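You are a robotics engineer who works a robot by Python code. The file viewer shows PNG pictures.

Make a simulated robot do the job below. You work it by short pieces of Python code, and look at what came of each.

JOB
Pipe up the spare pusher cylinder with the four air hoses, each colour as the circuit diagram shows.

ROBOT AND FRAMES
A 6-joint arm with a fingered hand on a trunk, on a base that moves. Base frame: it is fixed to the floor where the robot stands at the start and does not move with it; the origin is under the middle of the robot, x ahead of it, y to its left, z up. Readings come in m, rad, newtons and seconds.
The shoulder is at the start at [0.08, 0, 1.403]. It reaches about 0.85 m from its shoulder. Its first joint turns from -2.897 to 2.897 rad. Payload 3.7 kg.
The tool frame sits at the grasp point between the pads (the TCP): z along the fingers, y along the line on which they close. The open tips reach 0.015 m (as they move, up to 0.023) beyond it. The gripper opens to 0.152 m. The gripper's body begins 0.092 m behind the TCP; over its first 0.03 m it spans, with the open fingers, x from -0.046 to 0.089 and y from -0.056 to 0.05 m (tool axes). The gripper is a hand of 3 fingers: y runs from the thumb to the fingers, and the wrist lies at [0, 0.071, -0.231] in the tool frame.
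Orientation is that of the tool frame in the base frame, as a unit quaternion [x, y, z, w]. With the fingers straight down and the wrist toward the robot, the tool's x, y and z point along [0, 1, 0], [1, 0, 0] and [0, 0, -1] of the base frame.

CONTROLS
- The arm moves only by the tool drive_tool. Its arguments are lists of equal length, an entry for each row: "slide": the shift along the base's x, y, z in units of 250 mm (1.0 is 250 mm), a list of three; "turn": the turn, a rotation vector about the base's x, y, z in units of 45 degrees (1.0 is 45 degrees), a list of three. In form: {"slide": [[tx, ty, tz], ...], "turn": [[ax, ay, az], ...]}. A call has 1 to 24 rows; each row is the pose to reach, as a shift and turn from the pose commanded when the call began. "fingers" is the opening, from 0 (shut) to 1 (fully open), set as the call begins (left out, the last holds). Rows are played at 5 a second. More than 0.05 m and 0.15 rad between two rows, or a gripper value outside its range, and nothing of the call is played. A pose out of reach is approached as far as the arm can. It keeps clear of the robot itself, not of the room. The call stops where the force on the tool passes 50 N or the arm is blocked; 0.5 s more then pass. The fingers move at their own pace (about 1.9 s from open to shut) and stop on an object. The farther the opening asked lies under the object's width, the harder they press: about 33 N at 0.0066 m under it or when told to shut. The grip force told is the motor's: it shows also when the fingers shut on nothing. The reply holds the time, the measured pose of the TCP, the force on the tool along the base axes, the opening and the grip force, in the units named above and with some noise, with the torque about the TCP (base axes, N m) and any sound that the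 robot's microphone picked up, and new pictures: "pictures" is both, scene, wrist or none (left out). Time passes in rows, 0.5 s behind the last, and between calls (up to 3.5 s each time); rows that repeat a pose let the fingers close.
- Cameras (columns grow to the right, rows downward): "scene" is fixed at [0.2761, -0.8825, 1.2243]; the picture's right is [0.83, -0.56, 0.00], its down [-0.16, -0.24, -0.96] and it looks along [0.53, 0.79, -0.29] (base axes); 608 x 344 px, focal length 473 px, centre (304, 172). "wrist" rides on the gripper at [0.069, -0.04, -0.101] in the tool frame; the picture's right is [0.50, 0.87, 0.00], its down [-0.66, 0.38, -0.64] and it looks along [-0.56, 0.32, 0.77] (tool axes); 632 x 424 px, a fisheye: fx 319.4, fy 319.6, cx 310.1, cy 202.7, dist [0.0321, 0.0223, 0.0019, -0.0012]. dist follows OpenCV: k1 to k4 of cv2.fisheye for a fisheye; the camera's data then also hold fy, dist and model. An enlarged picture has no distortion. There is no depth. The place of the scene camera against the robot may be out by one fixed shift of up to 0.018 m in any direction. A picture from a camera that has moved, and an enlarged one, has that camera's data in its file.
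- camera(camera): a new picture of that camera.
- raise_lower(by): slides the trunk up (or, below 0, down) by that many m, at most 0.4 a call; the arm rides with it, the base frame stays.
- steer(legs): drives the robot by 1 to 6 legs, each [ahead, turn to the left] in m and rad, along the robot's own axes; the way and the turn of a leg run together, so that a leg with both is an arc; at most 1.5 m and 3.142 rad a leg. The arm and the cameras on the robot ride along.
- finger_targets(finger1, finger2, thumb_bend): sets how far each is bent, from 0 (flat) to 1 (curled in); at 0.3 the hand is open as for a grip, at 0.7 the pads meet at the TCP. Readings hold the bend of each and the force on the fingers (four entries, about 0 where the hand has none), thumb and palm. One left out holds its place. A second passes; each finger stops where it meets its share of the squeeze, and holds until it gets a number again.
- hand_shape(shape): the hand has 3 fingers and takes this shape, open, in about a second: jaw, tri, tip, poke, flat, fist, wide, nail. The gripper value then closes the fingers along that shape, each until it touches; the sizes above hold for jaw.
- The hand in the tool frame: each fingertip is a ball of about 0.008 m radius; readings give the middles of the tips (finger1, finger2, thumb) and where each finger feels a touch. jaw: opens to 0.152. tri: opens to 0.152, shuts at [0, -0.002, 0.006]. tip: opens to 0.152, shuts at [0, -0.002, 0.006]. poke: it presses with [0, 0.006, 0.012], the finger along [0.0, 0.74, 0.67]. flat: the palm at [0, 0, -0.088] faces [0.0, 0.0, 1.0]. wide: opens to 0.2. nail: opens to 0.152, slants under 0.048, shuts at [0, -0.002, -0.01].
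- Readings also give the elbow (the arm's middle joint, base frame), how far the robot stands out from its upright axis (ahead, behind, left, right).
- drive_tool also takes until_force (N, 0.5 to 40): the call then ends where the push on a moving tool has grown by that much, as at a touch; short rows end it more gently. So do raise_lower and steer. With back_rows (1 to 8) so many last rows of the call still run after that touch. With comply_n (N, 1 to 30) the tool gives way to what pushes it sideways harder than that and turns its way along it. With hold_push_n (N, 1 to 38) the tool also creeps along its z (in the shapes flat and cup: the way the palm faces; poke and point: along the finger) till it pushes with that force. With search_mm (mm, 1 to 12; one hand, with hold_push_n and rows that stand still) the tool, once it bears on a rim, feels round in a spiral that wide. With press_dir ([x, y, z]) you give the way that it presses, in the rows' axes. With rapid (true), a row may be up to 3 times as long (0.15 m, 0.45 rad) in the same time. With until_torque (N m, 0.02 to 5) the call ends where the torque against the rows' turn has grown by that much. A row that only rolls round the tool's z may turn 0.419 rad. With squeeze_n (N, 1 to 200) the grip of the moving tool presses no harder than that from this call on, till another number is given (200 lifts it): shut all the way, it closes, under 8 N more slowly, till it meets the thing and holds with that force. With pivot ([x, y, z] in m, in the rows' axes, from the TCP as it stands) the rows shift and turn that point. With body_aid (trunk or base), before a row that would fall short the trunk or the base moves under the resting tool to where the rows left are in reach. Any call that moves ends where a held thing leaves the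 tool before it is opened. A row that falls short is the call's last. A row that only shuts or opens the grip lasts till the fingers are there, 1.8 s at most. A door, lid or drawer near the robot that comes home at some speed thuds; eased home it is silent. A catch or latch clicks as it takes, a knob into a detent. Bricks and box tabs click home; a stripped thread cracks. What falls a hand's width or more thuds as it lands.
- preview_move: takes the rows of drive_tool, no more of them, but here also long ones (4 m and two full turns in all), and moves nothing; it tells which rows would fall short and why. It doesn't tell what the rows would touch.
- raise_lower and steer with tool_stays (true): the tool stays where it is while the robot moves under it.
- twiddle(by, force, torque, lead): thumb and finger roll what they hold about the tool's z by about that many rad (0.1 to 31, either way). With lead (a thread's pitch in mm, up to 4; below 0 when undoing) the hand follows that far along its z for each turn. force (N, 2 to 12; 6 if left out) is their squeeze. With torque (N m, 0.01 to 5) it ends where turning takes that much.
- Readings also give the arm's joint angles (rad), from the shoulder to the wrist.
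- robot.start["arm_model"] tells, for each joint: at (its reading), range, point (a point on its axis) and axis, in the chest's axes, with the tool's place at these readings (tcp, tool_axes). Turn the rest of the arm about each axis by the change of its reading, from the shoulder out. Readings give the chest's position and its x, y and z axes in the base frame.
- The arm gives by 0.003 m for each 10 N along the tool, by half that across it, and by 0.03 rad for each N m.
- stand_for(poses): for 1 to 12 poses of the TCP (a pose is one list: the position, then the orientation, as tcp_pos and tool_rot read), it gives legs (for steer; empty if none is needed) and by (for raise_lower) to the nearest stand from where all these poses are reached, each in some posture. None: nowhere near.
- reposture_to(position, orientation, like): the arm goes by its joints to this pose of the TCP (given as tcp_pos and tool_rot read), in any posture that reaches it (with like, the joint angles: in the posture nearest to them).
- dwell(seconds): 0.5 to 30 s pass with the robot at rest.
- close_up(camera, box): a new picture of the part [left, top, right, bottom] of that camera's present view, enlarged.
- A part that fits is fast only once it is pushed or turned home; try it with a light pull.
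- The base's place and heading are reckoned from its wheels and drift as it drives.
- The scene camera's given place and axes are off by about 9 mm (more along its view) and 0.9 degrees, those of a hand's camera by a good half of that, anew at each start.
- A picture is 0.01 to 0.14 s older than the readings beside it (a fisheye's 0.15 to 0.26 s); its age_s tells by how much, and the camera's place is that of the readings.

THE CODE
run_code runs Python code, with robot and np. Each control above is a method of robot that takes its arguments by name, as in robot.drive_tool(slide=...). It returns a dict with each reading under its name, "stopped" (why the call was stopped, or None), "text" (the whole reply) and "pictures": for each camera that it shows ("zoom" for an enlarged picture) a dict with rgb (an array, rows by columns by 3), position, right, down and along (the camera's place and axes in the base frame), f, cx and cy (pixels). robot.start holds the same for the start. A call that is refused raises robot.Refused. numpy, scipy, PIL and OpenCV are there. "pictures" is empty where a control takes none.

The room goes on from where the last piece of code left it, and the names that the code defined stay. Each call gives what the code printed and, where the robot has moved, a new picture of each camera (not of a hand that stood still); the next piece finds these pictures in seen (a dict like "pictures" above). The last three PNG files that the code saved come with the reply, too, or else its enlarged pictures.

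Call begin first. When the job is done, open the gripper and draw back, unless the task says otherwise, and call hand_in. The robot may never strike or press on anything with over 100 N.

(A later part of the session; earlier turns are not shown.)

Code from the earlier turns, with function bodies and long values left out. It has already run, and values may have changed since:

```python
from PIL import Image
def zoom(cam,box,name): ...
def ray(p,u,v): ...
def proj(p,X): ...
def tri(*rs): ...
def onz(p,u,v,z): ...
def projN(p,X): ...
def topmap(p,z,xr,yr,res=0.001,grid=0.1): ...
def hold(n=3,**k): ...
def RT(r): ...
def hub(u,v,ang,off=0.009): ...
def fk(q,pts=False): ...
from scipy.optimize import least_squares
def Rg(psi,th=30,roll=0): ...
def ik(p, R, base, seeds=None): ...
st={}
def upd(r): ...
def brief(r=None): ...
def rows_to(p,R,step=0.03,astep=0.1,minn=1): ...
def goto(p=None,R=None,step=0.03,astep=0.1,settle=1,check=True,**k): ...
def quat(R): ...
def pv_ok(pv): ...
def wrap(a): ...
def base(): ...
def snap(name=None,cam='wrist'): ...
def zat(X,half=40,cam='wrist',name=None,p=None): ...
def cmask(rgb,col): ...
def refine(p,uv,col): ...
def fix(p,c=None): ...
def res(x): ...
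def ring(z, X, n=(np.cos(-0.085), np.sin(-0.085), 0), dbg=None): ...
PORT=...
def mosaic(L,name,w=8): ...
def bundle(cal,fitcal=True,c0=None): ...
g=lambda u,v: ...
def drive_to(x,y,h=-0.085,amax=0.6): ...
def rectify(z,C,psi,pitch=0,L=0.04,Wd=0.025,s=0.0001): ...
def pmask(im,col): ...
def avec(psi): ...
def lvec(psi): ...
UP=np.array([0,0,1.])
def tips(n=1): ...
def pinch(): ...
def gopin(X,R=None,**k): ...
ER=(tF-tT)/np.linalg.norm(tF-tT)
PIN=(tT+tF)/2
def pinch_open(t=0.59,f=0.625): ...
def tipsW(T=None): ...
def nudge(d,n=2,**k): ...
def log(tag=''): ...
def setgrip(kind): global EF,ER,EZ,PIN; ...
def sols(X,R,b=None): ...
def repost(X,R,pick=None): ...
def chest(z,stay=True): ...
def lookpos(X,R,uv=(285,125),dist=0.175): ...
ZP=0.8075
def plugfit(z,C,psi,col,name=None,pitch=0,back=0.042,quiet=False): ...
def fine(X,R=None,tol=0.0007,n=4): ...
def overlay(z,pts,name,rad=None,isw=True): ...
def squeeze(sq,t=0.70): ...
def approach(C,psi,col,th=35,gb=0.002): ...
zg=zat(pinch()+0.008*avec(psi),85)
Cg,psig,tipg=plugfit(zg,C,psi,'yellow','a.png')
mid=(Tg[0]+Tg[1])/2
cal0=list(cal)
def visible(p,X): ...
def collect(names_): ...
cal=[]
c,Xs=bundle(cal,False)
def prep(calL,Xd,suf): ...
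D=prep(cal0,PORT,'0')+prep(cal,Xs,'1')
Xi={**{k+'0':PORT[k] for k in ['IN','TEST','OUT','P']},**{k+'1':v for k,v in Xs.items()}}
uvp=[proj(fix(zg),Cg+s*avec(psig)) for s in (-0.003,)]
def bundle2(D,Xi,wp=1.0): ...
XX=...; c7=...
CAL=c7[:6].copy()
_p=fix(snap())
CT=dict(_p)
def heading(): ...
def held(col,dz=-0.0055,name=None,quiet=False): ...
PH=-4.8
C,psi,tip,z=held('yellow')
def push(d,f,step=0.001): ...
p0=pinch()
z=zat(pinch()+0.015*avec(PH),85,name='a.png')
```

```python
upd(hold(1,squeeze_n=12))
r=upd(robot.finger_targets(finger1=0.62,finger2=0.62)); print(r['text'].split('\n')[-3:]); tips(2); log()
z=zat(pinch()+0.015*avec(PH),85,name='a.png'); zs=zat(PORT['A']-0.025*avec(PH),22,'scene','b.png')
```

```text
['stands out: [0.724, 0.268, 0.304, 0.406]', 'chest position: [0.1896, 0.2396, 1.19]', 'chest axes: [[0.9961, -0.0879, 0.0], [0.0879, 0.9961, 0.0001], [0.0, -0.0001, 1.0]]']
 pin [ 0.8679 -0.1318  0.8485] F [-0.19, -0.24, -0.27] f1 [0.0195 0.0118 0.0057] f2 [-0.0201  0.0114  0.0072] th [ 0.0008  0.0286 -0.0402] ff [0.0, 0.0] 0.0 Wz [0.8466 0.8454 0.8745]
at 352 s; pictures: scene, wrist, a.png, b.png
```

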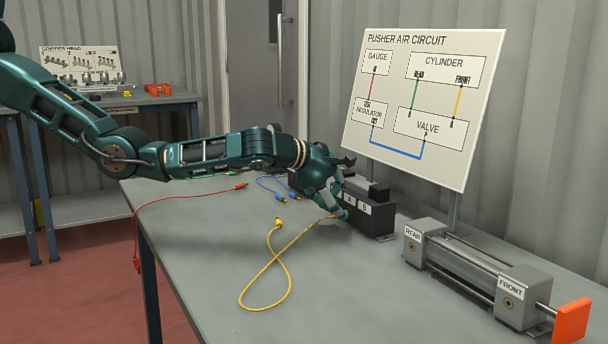

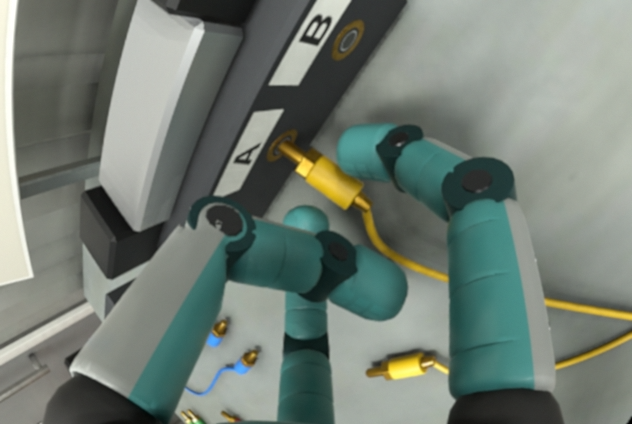

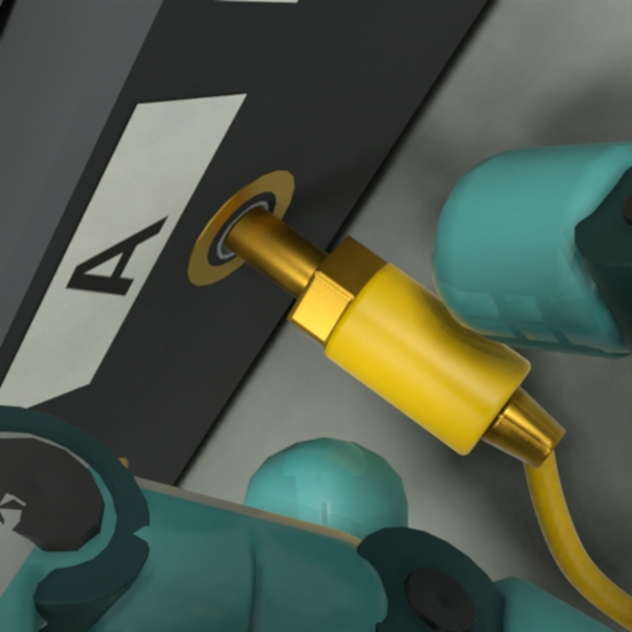

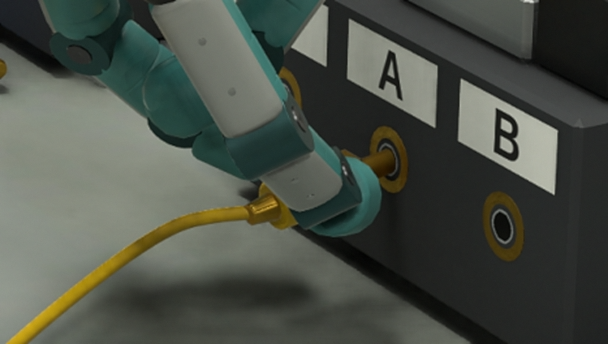

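```python
def anchor(zz,X,uv):
    # shift the camera so that X is seen at uv
    o,d=ray(zz,*uv); v=np.array(X)-o; q=dict(zz); q['position']=zz['position']+(v-d*(v@d)); return q
zw=anchor(fix(z),PORT['A'],(242,228)); zsa=anchor(zs,PORT['A'],(389,160))
print(zw['position']-fix(z)['position'],zsa['position']-zs['position'])
F,e=tri(ray(zw,550,449),ray(zsa,249,213)); d=F-PORT['A']; print(e,'ax',d@avec(PH),'lat',d@lvec(PH),'z',d[2],'len',np.linalg.norm(d))
d=pinch()-PORT['A']; print('pinch',d@avec(PH),d@lvec(PH),d[2])
```

```text
[-0.0008  0.0003 -0.0002] [-0.0023  0.0021  0.0005]
[0.0004, 0.0004] ax -0.047580387753746886 lat -0.0027724132219808678 z -0.005601271194715762 len 0.04798910097998371
pinch -0.02841509553837178 -0.00036459635071859573 0.006508199767471301
at 352 s; pictures: none, as the robot has not moved
```

```python
def port_pt(n,ax=0,lat=0,z=0): return PORT[n]+ax*avec(PH)+lat*lvec(PH)+z*UP
def rel(n):
    d=pinch()-PORT[n]; return np.array([d@avec(PH),d@lvec(PH),d[2]])
R=Rg(PH,35)
print(fine(port_pt('A',-0.033,-0.0018,-0.0012),R),rel('A'))
squeeze(5); squeeze(20); print(rel('A'))
z=zat(pinch()+0.015*avec(PH),85); za=zat(PORT['A']-0.025*avec(PH),22,'scene')
nudge(0.0016*lvec(PH)+0.003*UP,3); log('level'); print(rel('A'))
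z2=zat(pinch()+0.015*avec(PH),85); zb=zat(PORT['A']-0.025*avec(PH),22,'scene')
Image.fromarray(np.hstack([z['rgb'],z2['rgb']])).save('a.png'); Image.fromarray(np.hstack([za['rgb'],zb['rgb']])).save('b.png')
```

```text
[-0.0001 -0.0005 -0.0006] [-0.033  -0.0013 -0.0006]
sq5 pin [ 0.8629 -0.1326  0.8416] F [-0.63, 0.1, -0.16] f1 [0.0141 0.0078 0.0068] f2 [-0.0133  0.0075  0.0068] th [ 0.0003  0.0291 -0.0413] ff [0.7, 0.7] 0.0 Wz [0.8408 0.8411 0.8683] [[0.0067, 0.0091, 0.0091], [-0.0073, 0.0086, 0.0089], None]
sq20 pin [ 0.8622 -0.1324  0.8406] F [-2.92, 0.39, 0.56] f1 [0.0118 0.0068 0.0091] f2 [-0.0136  0.0076  0.0092] th [ 0.0009  0.0305 -0.0391] ff [3.4, 4.0] 0.1 Wz [0.8385 0.838  0.8647] [[0.0072, 0.0097, 0.0114], [-0.0075, 0.008, 0.011], None]
[-0.0341 -0.0014 -0.0015]
level pin [ 0.8615 -0.1311  0.8435] F [-2.89, -0.24, -0.25] f1 [0.0118 0.0068 0.0091] f2 [-0.0129  0.0066  0.0087] th [-0.0009  0.0299 -0.04  ] ff [3.3, 3.1] 0.1 Wz [0.8414 0.8419 0.8687] [[0.0075, 0.009, 0.0117], [-0.0067, 0.0075, 0.0117], None]
[-0.0349 -0.0001  0.0014]
at 359 s; pictures: scene, wrist, a.png, b.png
```

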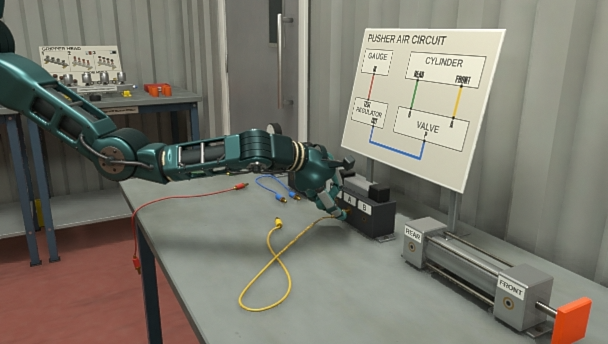

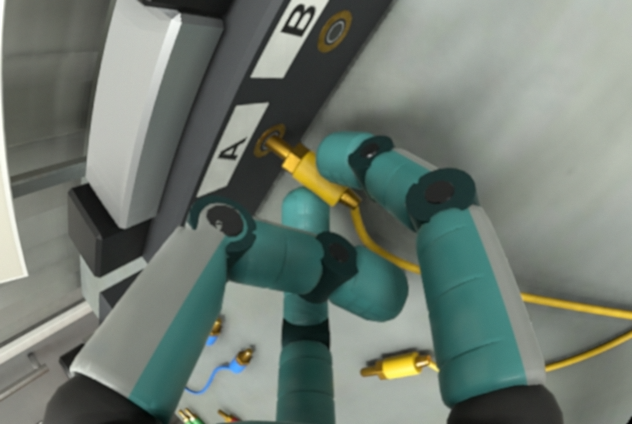

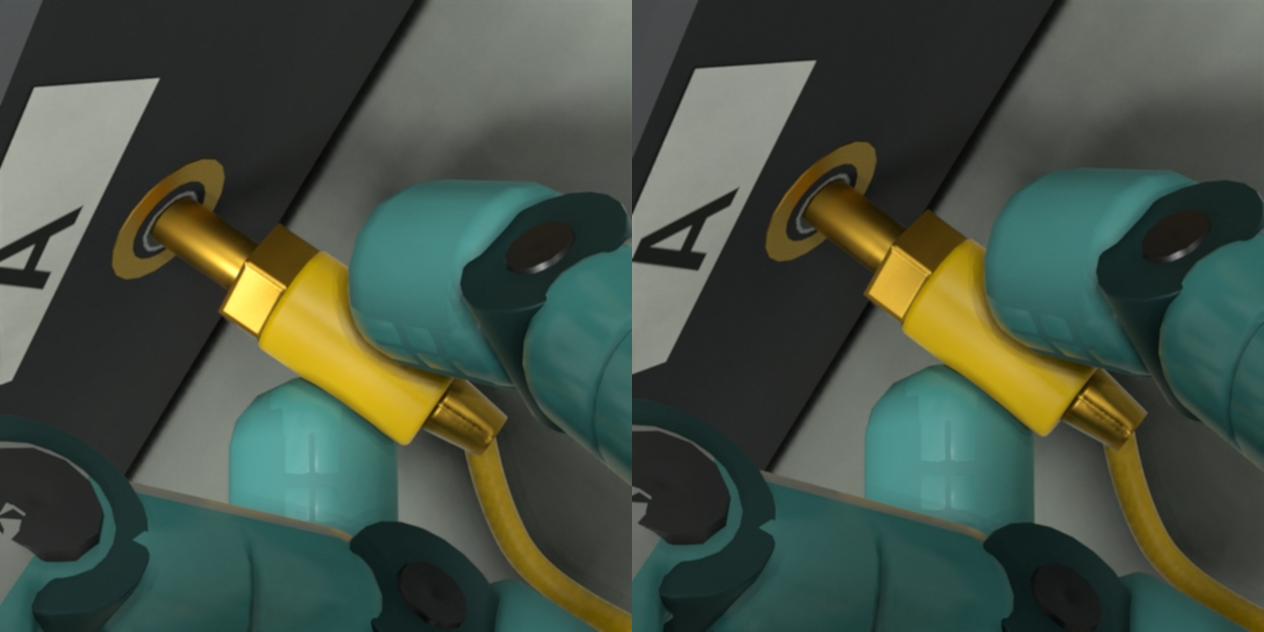

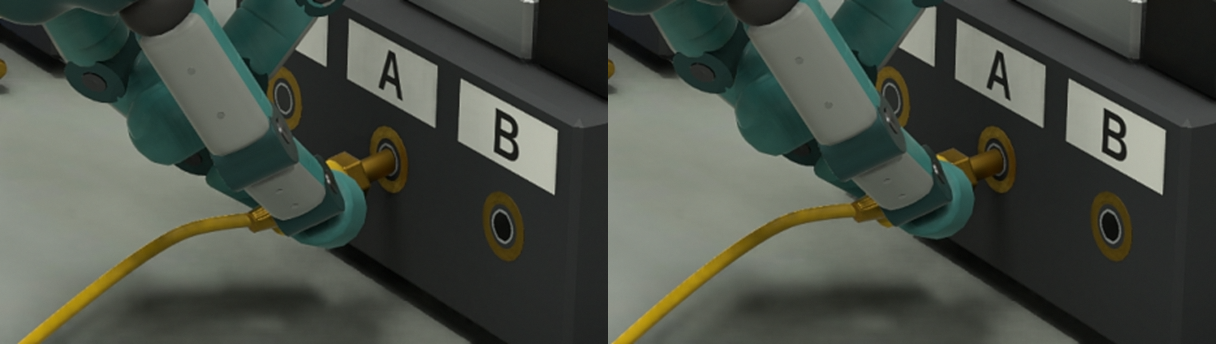

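```python
def sounds(r):
    base_keys={'stopped','text','time','tcp_pos','tool_rot','ft_force','ft_torque','opening','gripper_force','shape','bend','finger forces','fingertips','joint angles','elbow','trunk travel left (down, up)','robot x, y, heading','stands out','chest position','chest axes','pictures','mean force','touch',"joints allow a turn about the tool's z of"}
    return {k:v for k,v in r.items() if k not in base_keys}
def plog(n,tag=''):
    r=st['r']; F=np.array(r.get('mean force',r['ft_force'])); t=r.get('touch')
    print(tag,'rel',rel(n),'Fa %.1f Fl %.1f Fz %.1f'%(F@avec(PH),F@lvec(PH),F[2]),'ff',r['finger forces'][:2],'x',[r['fingertips'][0][0],r['fingertips'][1][0]],t[:2] if t else None,sounds(r) or '')
nudge(0.002*UP); plog('A')
for i in range(4):
    nudge(0.001*avec(PH)); plog('A',i)
z2=zat(pinch()+0.015*avec(PH),85,name='a.png'); zb=zat(PORT['A']-0.025*avec(PH),22,'scene','b.png')
```

```text
rel [-0.0321 -0.0008  0.0027] Fa -1.0 Fl -0.3 Fz -0.5 ff [3.0, 3.0] x [0.0118, -0.0129] [[0.0064, 0.0093, 0.0108], [-0.007, 0.0079, 0.0106]] 
0 rel [-0.0322 -0.0004  0.0045] Fa -2.1 Fl -0.1 Fz -0.1 ff [2.8, 2.6] x [0.0118, -0.0129] [[0.0059, 0.0099, 0.0116], [-0.007, 0.0099, 0.0122]] 
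1 rel [-0.0313 -0.0003  0.0039] Fa -2.3 Fl -0.6 Fz -0.0 ff [2.4, 2.3] x [0.0114, -0.0113] [[0.006, 0.0089, 0.0116], [-0.0059, 0.0079, 0.0117]] 
2 rel [-0.0309 -0.0006  0.0042] Fa -1.5 Fl 0.2 Fz 0.9 ff [1.6, 1.7] x [0.0099, -0.0118] [[0.0056, 0.0092, 0.0135], [-0.0066, 0.0076, 0.0129]] 
3 rel [-0.0304 -0.0006  0.0038] Fa -2.2 Fl -0.0 Fz 0.8 ff [1.9, 1.9] x [0.0099, -0.0118] [[0.0057, 0.0081, 0.0151], [-0.0058, 0.0077, 0.0138]]
at 364 s; pictures: scene, wrist, a.png, b.png
```

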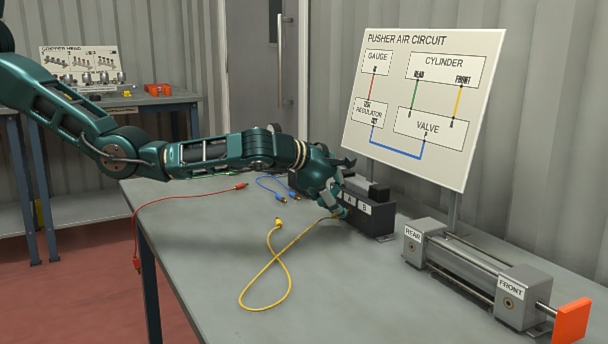

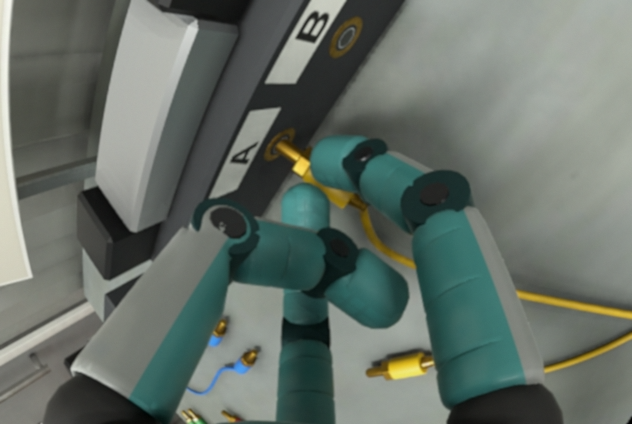

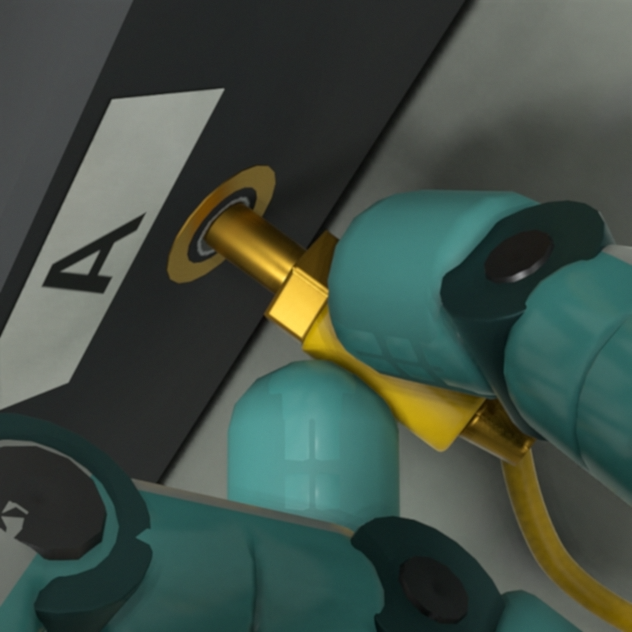

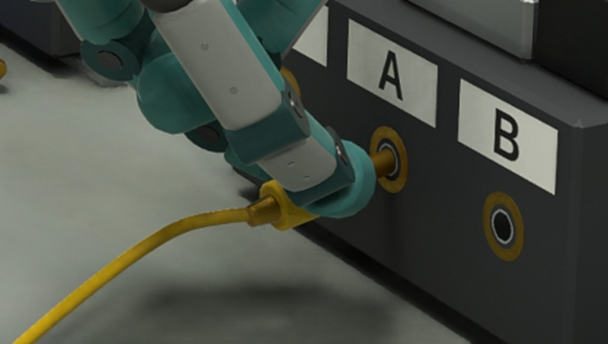

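```python
upd(hold(1,squeeze_n=12)); upd(robot.finger_targets(finger1=0.62,finger2=0.62)); tips()
print(fine(port_pt('A',-0.055,-0.0025,-0.0055),R),rel('A'))
upd(robot.finger_targets(finger1=0.675,finger2=0.675)); tips(); plog('A'); log()
z2=zat(pinch()+0.02*avec(PH),95,name='a.png'); zb=zat(PORT['A']-0.035*avec(PH),22,'scene','b.png')
```

```text
[0.0007 0.0005 0.0005] [-0.0556 -0.003  -0.006 ]
 rel [-0.0557 -0.0029 -0.0058] Fa -0.1 Fl 0.5 Fz -0.1 ff [0.0, 0.1] x [0.0118, -0.0136] None 
 pin [ 0.8406 -0.1321  0.8362] F [-0.02, 0.48, -0.09] f1 [0.0118 0.0068 0.0064] f2 [-0.0136  0.0073  0.0055] th [-0.0007  0.0292 -0.04  ] ff [0.0, 0.1] 0.0 Wz [0.8365 0.8369 0.8615]
at 370 s; pictures: scene, wrist, a.png, b.png
```

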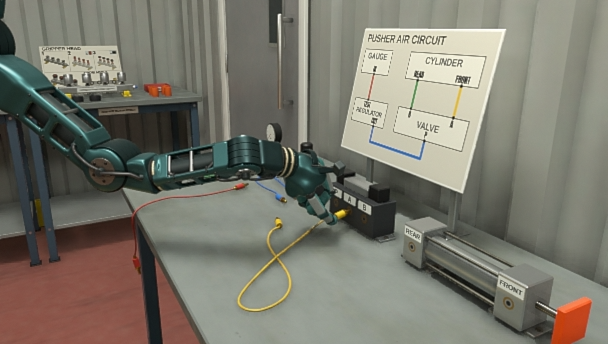

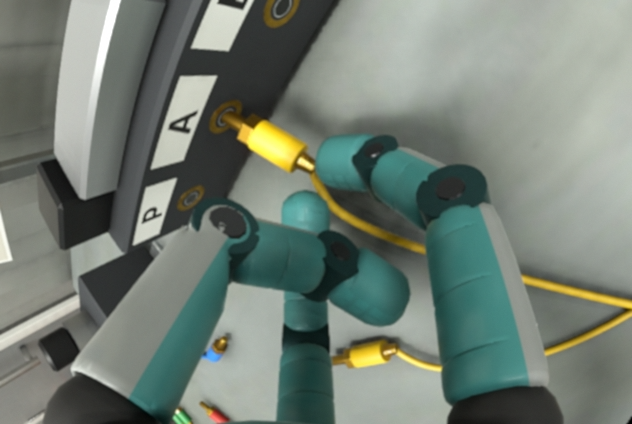

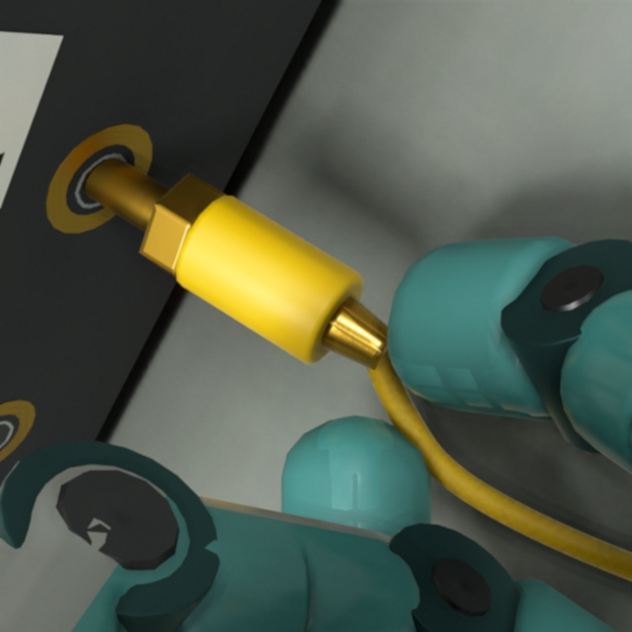

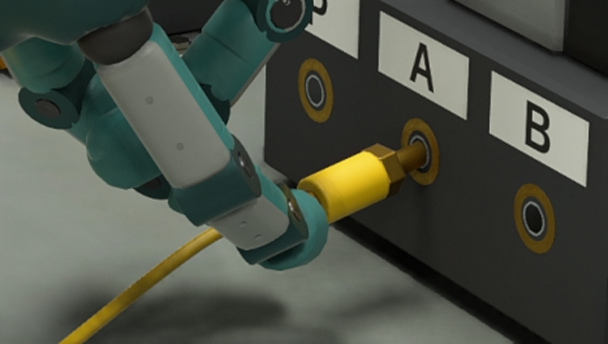

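```python
zw=anchor(fix(z2),PORT['A'],(100,179)); F=onz(zw,381,352,PORT['A'][2]-0.0056); d=F-PORT['A']; print('ferrule end',d@avec(PH),d@lvec(PH))
print(fine(port_pt('A',-0.050,-0.0035,-0.0055),R),rel('A'))
upd(robot.finger_targets(finger1=0.695,finger2=0.695)); tips(); plog('A')
za=zat(pinch()+0.02*avec(PH),95); sa=zat(PORT['A']-0.035*avec(PH),22,'scene')
push(0.006,2.0,0.0007); tips(); plog('A','touch')
zb=zat(pinch()+0.02*avec(PH),95); sb=zat(PORT['A']-0.035*avec(PH),22,'scene')
Image.fromarray(np.hstack([za['rgb'],zb['rgb']])).save('a.png'); Image.fromarray(np.hstack([sa['rgb'],sb['rgb']])).save('b.png')
```

```text
ferrule end -0.047076898252208774 -0.007214096569595321
[ 0.0014  0.0007 -0.0002] [-0.0513 -0.0043 -0.0053]
 rel [-0.0513 -0.0042 -0.0053] Fa -0.2 Fl 0.2 Fz 0.1 ff [0.1, 0.0] x [0.0092, -0.0083] None 
touch rel [-0.0448 -0.0045 -0.0063] Fa -0.0 Fl 0.0 Fz 0.2 ff [0.1, 0.0] x [0.0092, -0.0083] None
at 382 s; pictures: scene, wrist, a.png, b.png
```

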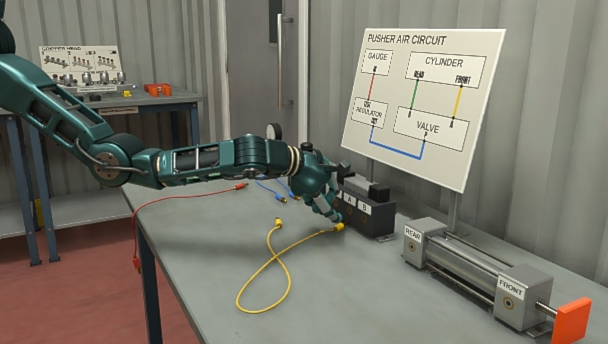

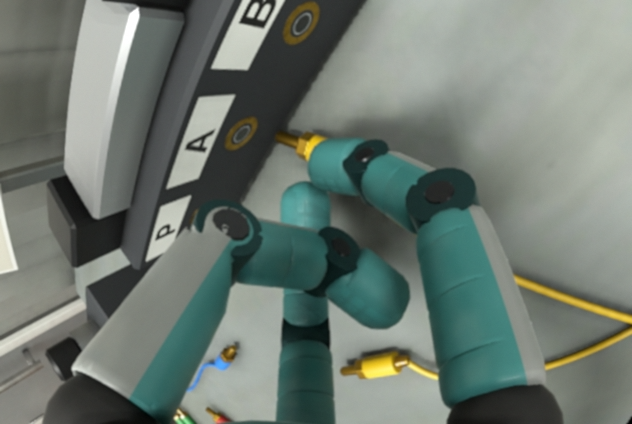

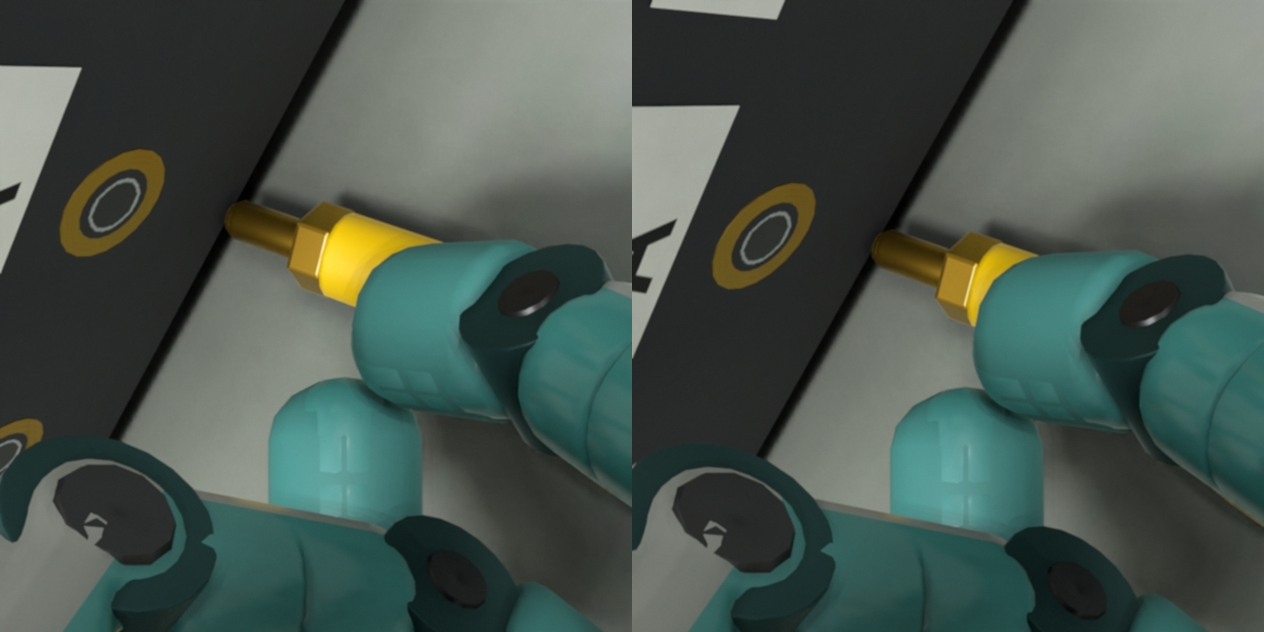

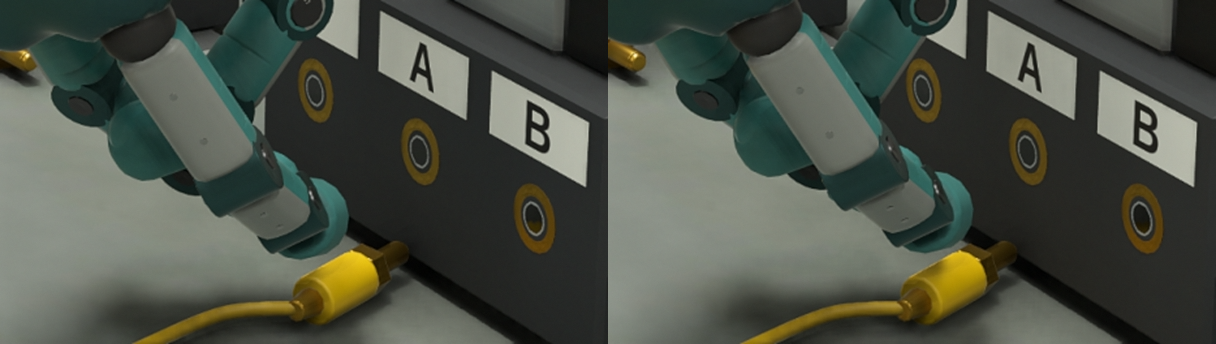

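```python
upd(robot.finger_targets(finger1=0.62,finger2=0.62))
X=onz(fix(zb),1010-632,280,ZP); print(X)
gopin([0.825,-0.16,0.85],Rg(15,35),step=0.01); tips()
z=zat(X,80); C,psi,tip=plugfit(z,X-0.012*avec(20),20,'yellow','a.png')
```

```text
[ 0.8733 -0.1353  0.8075]
plug C [ 0.8669 -0.1347  0.8075] psi 17.8 tip [ 0.8979 -0.1248  0.8075] w stem 6.59 body 14.81 n 88/169
at 385 s; pictures: scene, wrist, a.png
```

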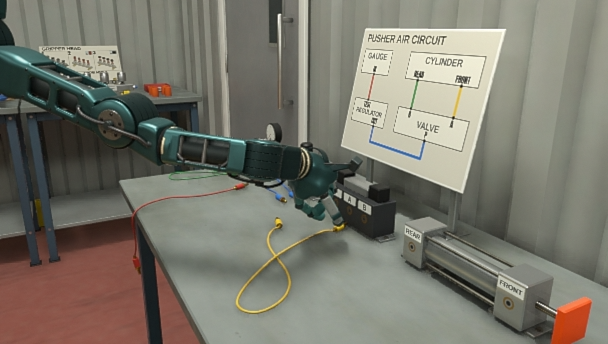

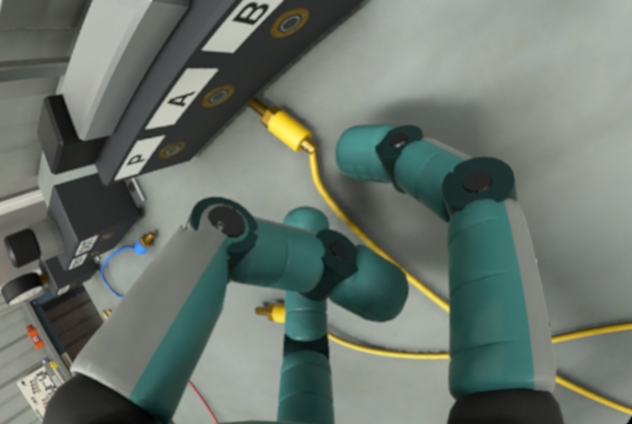

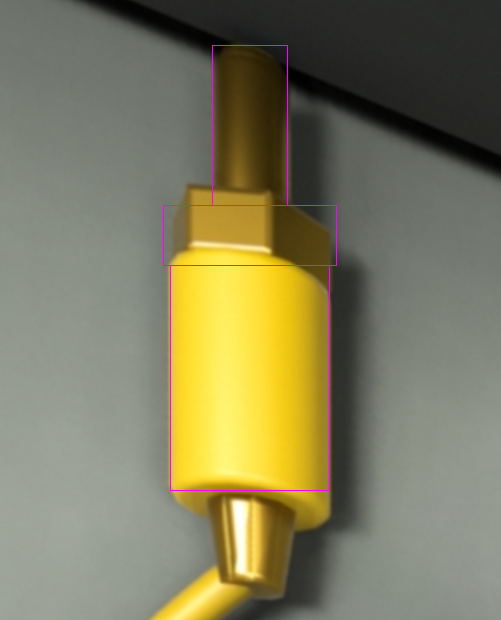

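```python
def fmax(): return max(st['r']['finger forces'][:2])
def touchdown(maxd=0.012,fz=0.9):
    z0=pinch()[2]
    for i in range(16):
        F=st['r'].get('mean force',[0,0,0])
        if i>0 and F[2]>fz: break
        if z0-pinch()[2]>maxd: break
        nudge([0,0,-0.002 if tipsW()[:2,2].min()>0.814 else -0.0008],1)
def fingers(b,sq=None,wait=1):
    if sq: upd(hold(1,squeeze_n=sq))
    upd(robot.finger_targets(finger1=b,finger2=b)); tips(wait)
R=Rg(psi,35); G=tip-0.053*avec(psi); G[2]=0.83
gopin(G,R,step=0.01); G[2]=0.817; print(fine(G,R))
fingers(0.655,12); touchdown(); log('down')
za=zat(pinch()+0.02*avec(psi),95); sa=zat(pinch()+0.01*avec(psi),18,'scene')
fingers(0.72,5,3); log('closed')
zb=zat(pinch()+0.02*avec(psi),95); sb=zat(pinch()+0.01*avec(psi),18,'scene')
Image.fromarray(np.hstack([za['rgb'],zb['rgb']])).save('a.png'); Image.fromarray(np.hstack([sa['rgb'],sb['rgb']])).save('b.png')
```

```text
Traceback (most recent call last):
  File "code52", line 14, in <module>
    gopin(G,R,step=0.01); G[2]=0.817; print(fine(G,R))
    ~~~~~^^^^^^^^^^^^^^^
  File "code21", line 12, in gopin
    return goto(np.array(X)-R@PIN,R,**k)
  File "code9", line 19, in goto
    if 'short' in pv['text'] and not pv_ok(pv): raise Exception(pv['text'])
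                                                ^^^^^^^^^^^^^^^^^^^^^^^^^^^
Exception: would fall short: row 2, 3, 4 (row 2: the arm is stretched; short by 0.01 m and 0.017 rad; the last pose is in reach with the trunk moved by -0.05 m; with body_aid the robot looks for a place from which the rows are in reach)
fingertips at the last pose, as now bent (base frame): [[0.853, -0.16, 0.829], [0.84, -0.121, 0.829], [0.807, -0.154, 0.856]]
at 385 s; pictures: scene, wrist
```

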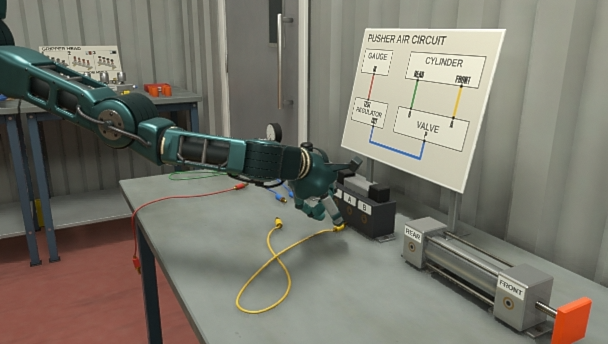

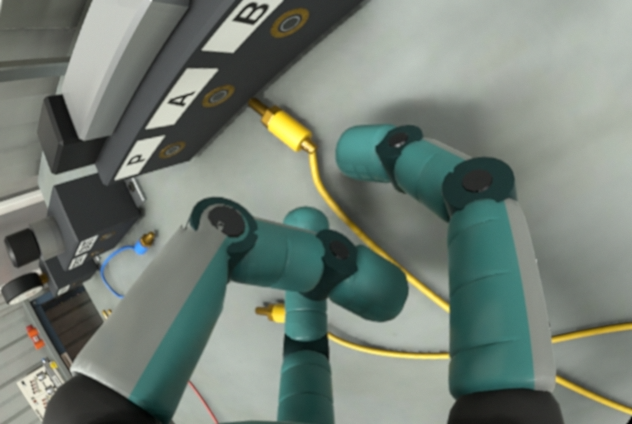

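```python
chest(1.135); brief(); print(st['r']['elbow'])
R=Rg(psi,35); G=tip-0.053*avec(psi); G[2]=0.83
gopin(G,R,step=0.01); tips(); z=zat(C,80); C,psi,tip=plugfit(z,C,psi,'yellow')
R=Rg(psi,35); G=tip-0.053*avec(psi)
G[2]=0.817; print(fine(G,R))
fingers(0.655,12); touchdown(); log('down')
za=zat(pinch()+0.02*avec(psi),95); sa=zat(pinch()+0.01*avec(psi),18,'scene')
fingers(0.72,5,3); log('closed')
zb=zat(pinch()+0.02*avec(psi),95); sb=zat(pinch()+0.01*avec(psi),18,'scene')
Image.fromarray(np.hstack([za['rgb'],zb['rgb']])).save('a.png'); Image.fromarray(np.hstack([sa['rgb'],sb['rgb']])).save('b.png')
```

```text
t 386.9 p [0.8296, -0.1584, 0.86] F [0.5, 0.3, -0.4] q [0.775, 1.051, 0.0, 0.705, 1.203, -1.197, 1.885] bend [0.62, 0.62, 0.99] ff [0.1, 0.1, 0.1, 0.1, 0.0, 0.0] stop None {}
[0.472, -0.0062, 0.9942]
plug C [ 0.8663 -0.1365  0.8075] psi 17.6 tip [ 0.8973 -0.1267  0.8075] w stem 6.66 body 14.68 n 94/155
[ 0.0003 -0.0002 -0.0003]
down pin [ 0.8439 -0.1412  0.8106] F [0.52, -0.72, 2.88] f1 [0.0151 0.0094 0.0064] f2 [-0.0156  0.0089  0.0057] th [-0.0002  0.0295 -0.0401] ff [0.1, 3.1] 0.1 Wz [0.8095 0.8101 0.8361] [None, [-0.0112, 0.0124, 0.0148], None]
closed pin [ 0.8438 -0.1406  0.8094] F [-0.17, 0.11, 1.25] f1 [0.0129 0.0073 0.0062] f2 [-0.0129  0.0068  0.0056] th [ 0.0003  0.0303 -0.0396] ff [1.2, 0.9] 0.1 Wz [0.8095 0.8102 0.834 ] [[0.0064, 0.0091, 0.0119], [-0.0092, 0.0106, 0.0144], None]
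at 402 s; pictures: scene, wrist, a.png, b.png
```

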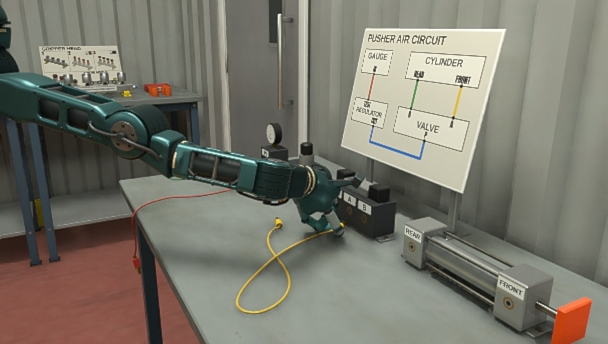

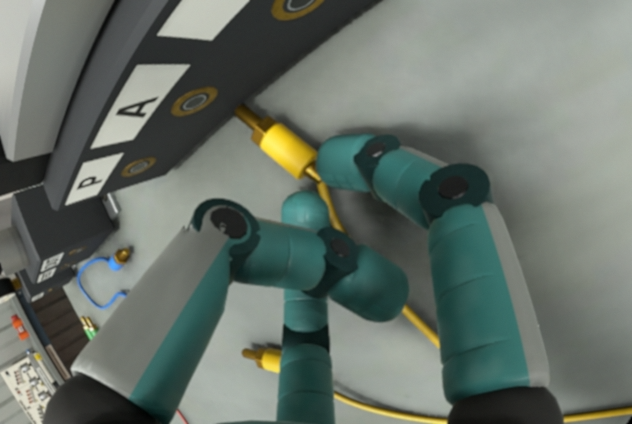

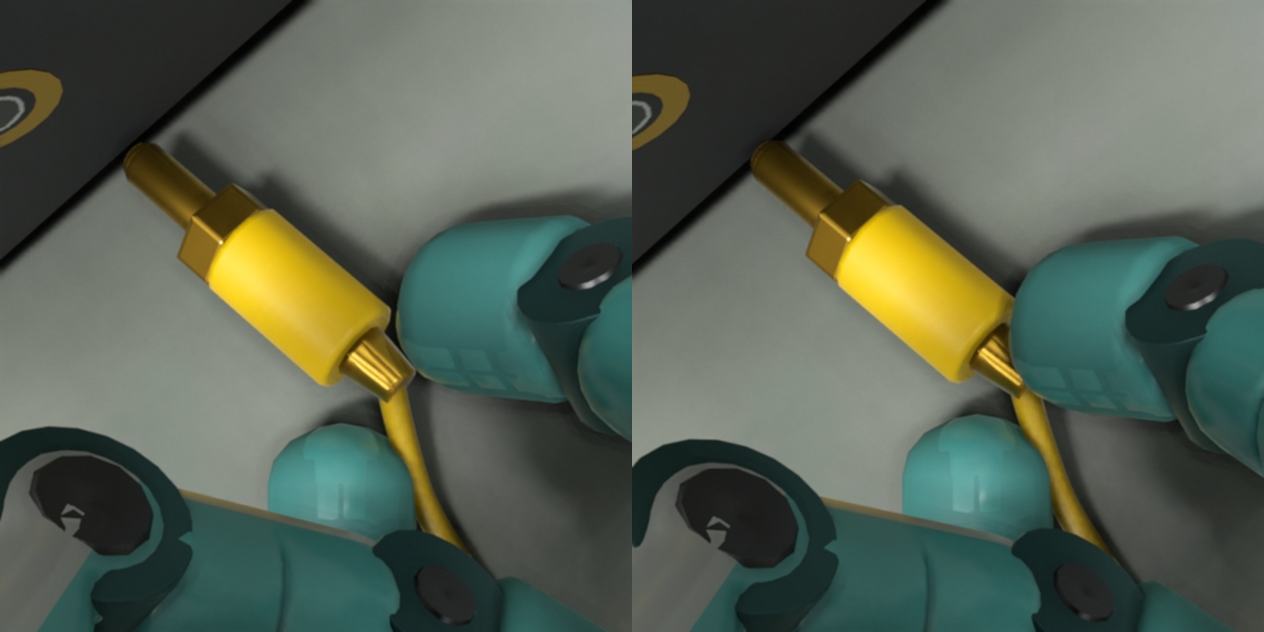

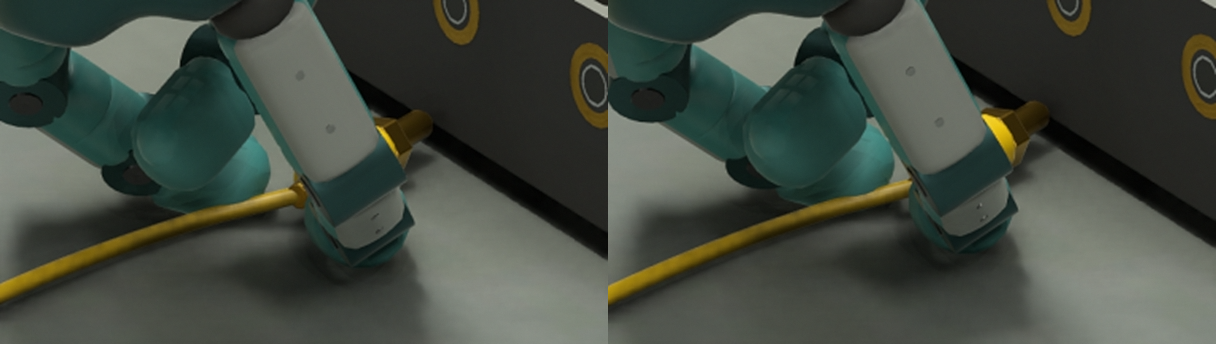

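```python
def axial(col,C,psi,name=None):
    z=zat(pinch()+0.018*avec(psi),95); C,psi,tip=plugfit(z,C,psi,col,name,quiet=True)
    pin=fix(z)['position']+st['R']@(PIN-CT['position'])   # pinch point in this picture's own frame
    d=tip-pin; ax=d@avec(psi); lat=(C-0.017*avec(psi)-pin)@lvec(psi)
    print('PIN behind tip %.1f mm, rear lateral %.1f mm, yaw %.1f'%(ax*1e3,lat*1e3,psi-heading()))
    return C,psi,tip,ax,lat,z
nudge([0,0,0.004]); fingers(0.625,12)
for i in range(3):
    C,psi,tip,ax,lat,z=axial('yellow',C,psi)
    e=(ax-0.0505)*avec(psi)+lat*lvec(psi)
    if np.abs(e).max()<0.0008: break
    nudge(e)
touchdown(); log('down'); C,psi,tip,ax,lat,za=axial('yellow',C,psi); sa=zat(pinch()+0.01*avec(psi),18,'scene')
fingers(0.65,12); log(); touchdown(); log()
fingers(0.72,6,2); log('closed'); C,psi,tip,ax,lat,zb=axial('yellow',C,psi); sb=zat(pinch()+0.01*avec(psi),18,'scene')
Image.fromarray(np.hstack([za['rgb'],zb['rgb']])).save('a.png'); Image.fromarray(np.hstack([sa['rgb'],sb['rgb']])).save('b.png')
```

```text
PIN behind tip 56.1 mm, rear lateral -7.0 mm, yaw 8.0
PIN behind tip 56.8 mm, rear lateral -6.6 mm, yaw 8.0
PIN behind tip 56.4 mm, rear lateral -6.6 mm, yaw 7.9
down pin [ 0.8458 -0.1407  0.8112] F [-0.38, -0.32, 1.67] f1 [0.0198 0.0119 0.006 ] f2 [-0.0214  0.0114  0.0061] th [ 0.0006  0.0305 -0.04  ] ff [1.7, 1.1] 0.0 Wz [0.8089 0.8089 0.836 ] [[0.0175, 0.015, 0.0166], [-0.0172, 0.0158, 0.0149], None]
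PIN behind tip 55.1 mm, rear lateral -6.9 mm, yaw 7.8
 pin [ 0.8458 -0.141   0.811 ] F [0.19, 0.18, 0.17] f1 [0.0145 0.0087 0.0062] f2 [-0.0156  0.0092  0.0055] th [-0.0001  0.0295 -0.0397] ff [0.0, 0.0] 0.0 Wz [0.8103 0.8105 0.8361] 
 pin [ 0.8459 -0.1419  0.8113] F [0.06, 0.18, 1.62] f1 [0.0145 0.0087 0.0062] f2 [-0.0158  0.0091  0.0061] th [ 0.001   0.0293 -0.0406] ff [0.0, 2.2] 0.0 Wz [0.8107 0.8104 0.8373] [None, [-0.0113, 0.0119, 0.0162], None]
closed pin [ 0.8464 -0.1415  0.8095] F [-0.07, -0.04, 0.62] f1 [0.0077 0.0049 0.0064] f2 [-0.011   0.0068  0.007 ] th [-0.0009  0.0277 -0.0426] ff [0.6, 0.6] 0.0 Wz [0.8109 0.8092 0.8381] [[0.0034, 0.0026, 0.0105], [-0.0082, 0.0086, 0.0159], None]
PIN behind tip 59.3 mm, rear lateral -4.9 mm, yaw 33.3
at 417 s; pictures: scene, wrist, a.png, b.png
```

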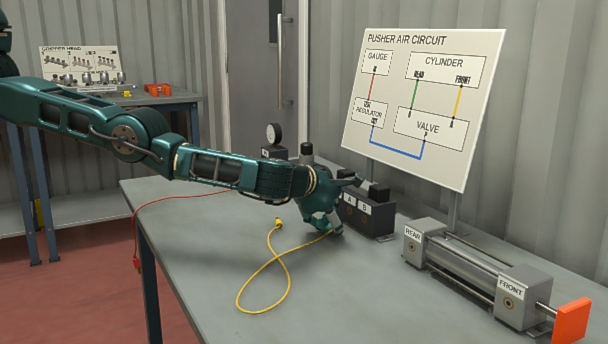

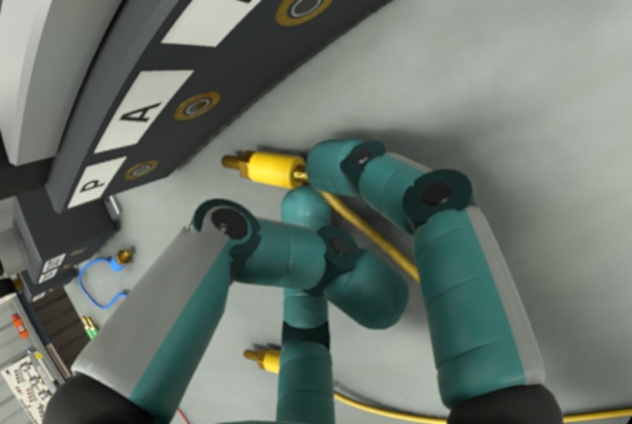

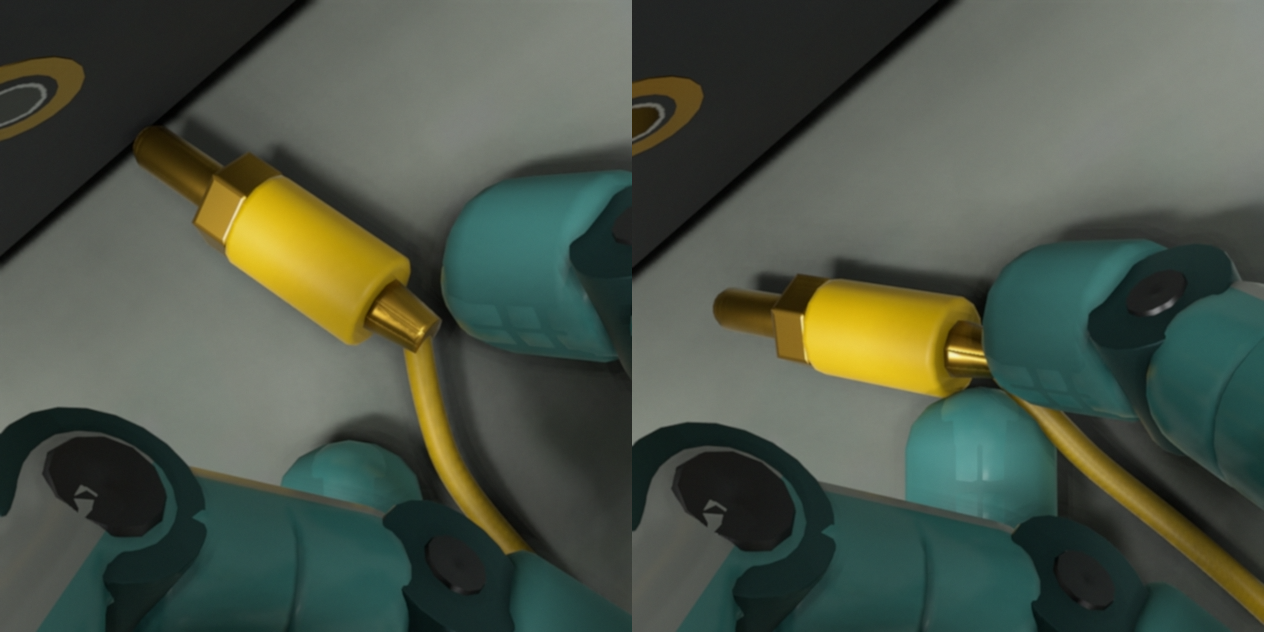

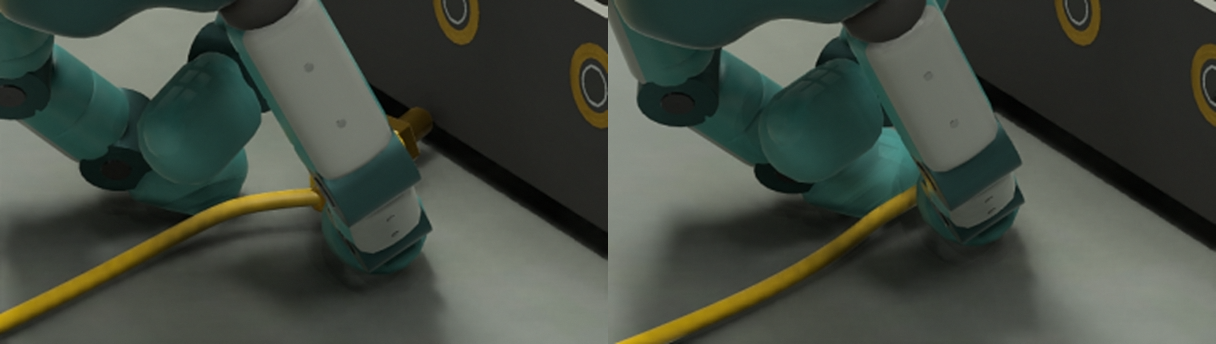

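```python
def nudge(d,n=2,**k):
    d=np.array(d,float)
    r=upd(robot.drive_tool(slide=[[float(x) for x in d*min(1,(i+1)/n)/0.25] for i in range(n+2)],turn=[[0,0,0]]*(n+2),**k))
    if r['stopped'] or sounds(r): print('NUDGE',r['stopped'],sounds(r))
    return r
fingers(0.73,12); log()
nudge([-0.004,0,0.0015]); log()
goto(st['p']+np.array([-0.075,-0.01,0.001]),step=0.006); log()
```

```text
pin [ 0.8465 -0.1416  0.8093] F [-0.03, -0.18, -0.01] f1 [0.0066 0.0031 0.0061] f2 [-0.008   0.0049  0.0074] th [-0.0003  0.0281 -0.0431] ff [0.7, 1.4] 0.0 Wz [0.812  0.8098 0.8381] [[0.0018, 0.0003, 0.0089], [-0.0076, 0.0007, 0.0132], None]
 pin [ 0.8431 -0.1422  0.8127] F [0.34, 0.03, -0.18] f1 [0.0066 0.0031 0.0061] f2 [-0.008   0.0049  0.0074] th [-0.0003  0.0281 -0.0431] ff [0.7, 1.2] 0.0 Wz [0.8153 0.8131 0.8415] [[0.0015, 0.0001, 0.0087], [-0.0075, 0.0014, 0.0133], None]
 pin [ 0.7682 -0.151   0.8114] F [-0.5, 0.1, 0.5] f1 [0.0066 0.0031 0.0061] f2 [-0.008   0.0049  0.0074] th [-0.0003  0.0281 -0.0431] ff [0.8, 1.4] 0.0 Wz [0.814  0.8118 0.8402] [[0.0012, -0.0002, 0.0091], [-0.0072, 0.0007, 0.0143], None]
at 424 s; pictures: scene, wrist
```

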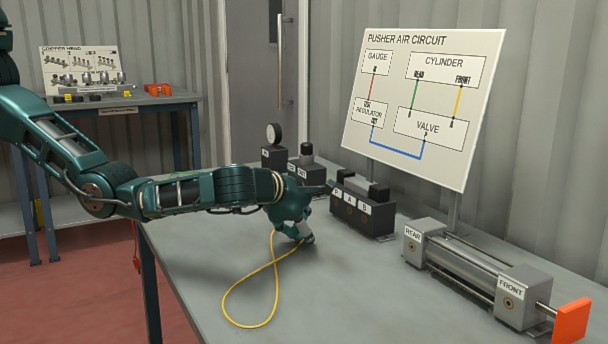

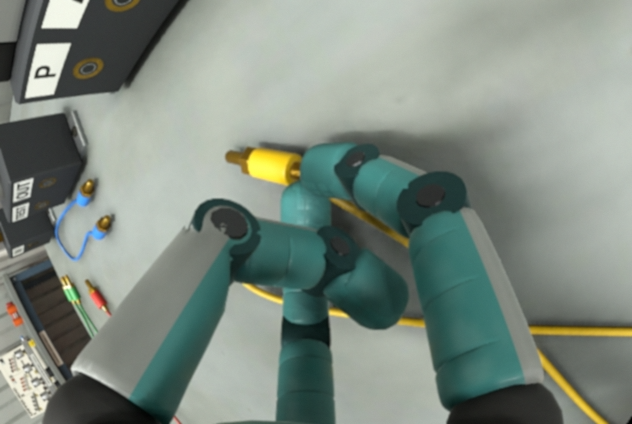

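```python
X=pinch()+np.array([0.015,0,0]); gopin(X,Rg(-10,35),step=0.005,astep=0.05); log()
fingers(0.62,12); gopin(pinch()+UP*0.05,step=0.015); tips()
p=snap('a.png'); 
gopin([0.74,-0.05,0.99],Rg(-5,35)); chest(1.22,False)
drive_to(0.175,0.07); brief(); print(base())
Image.fromarray(topmap(snap(cam='scene'),0.803,(0.4,1.0),(-0.7,0.5),0.0012)).save('b.png')
```

```text
pin [ 0.7824 -0.1509  0.8118] F [0.4, -0.3, -0.3] f1 [0.0065 0.0028 0.006 ] f2 [-0.0089  0.0046  0.0064] th [-0.0004  0.0285 -0.0444] ff [0.8, 1.5] 0.1 Wz [0.8147 0.8133 0.841 ] [[0.0016, -0.0001, 0.0095], [-0.0071, 0.0009, 0.0144], None]
[[0.0, 0.602], [-0.15, 0.0], [0.0, -1.2], [0.15, 0.0], [0.0, 0.6]]
t 443.3 p [0.7266, -0.2232, 1.0917] F [-0.2, 0.1, 0.3] q [0.665, 0.799, 0.0, 1.998, 0.637, -1.555, 2.932] bend [0.62, 0.62, 1.0] ff [0.0, 0.1, 0.0, 0.0, 0.0, 0.0] stop None {}
(0.1725, 0.0722, -0.088, 1.218)
at 443 s; pictures: scene, wrist, a.png, b.png
```

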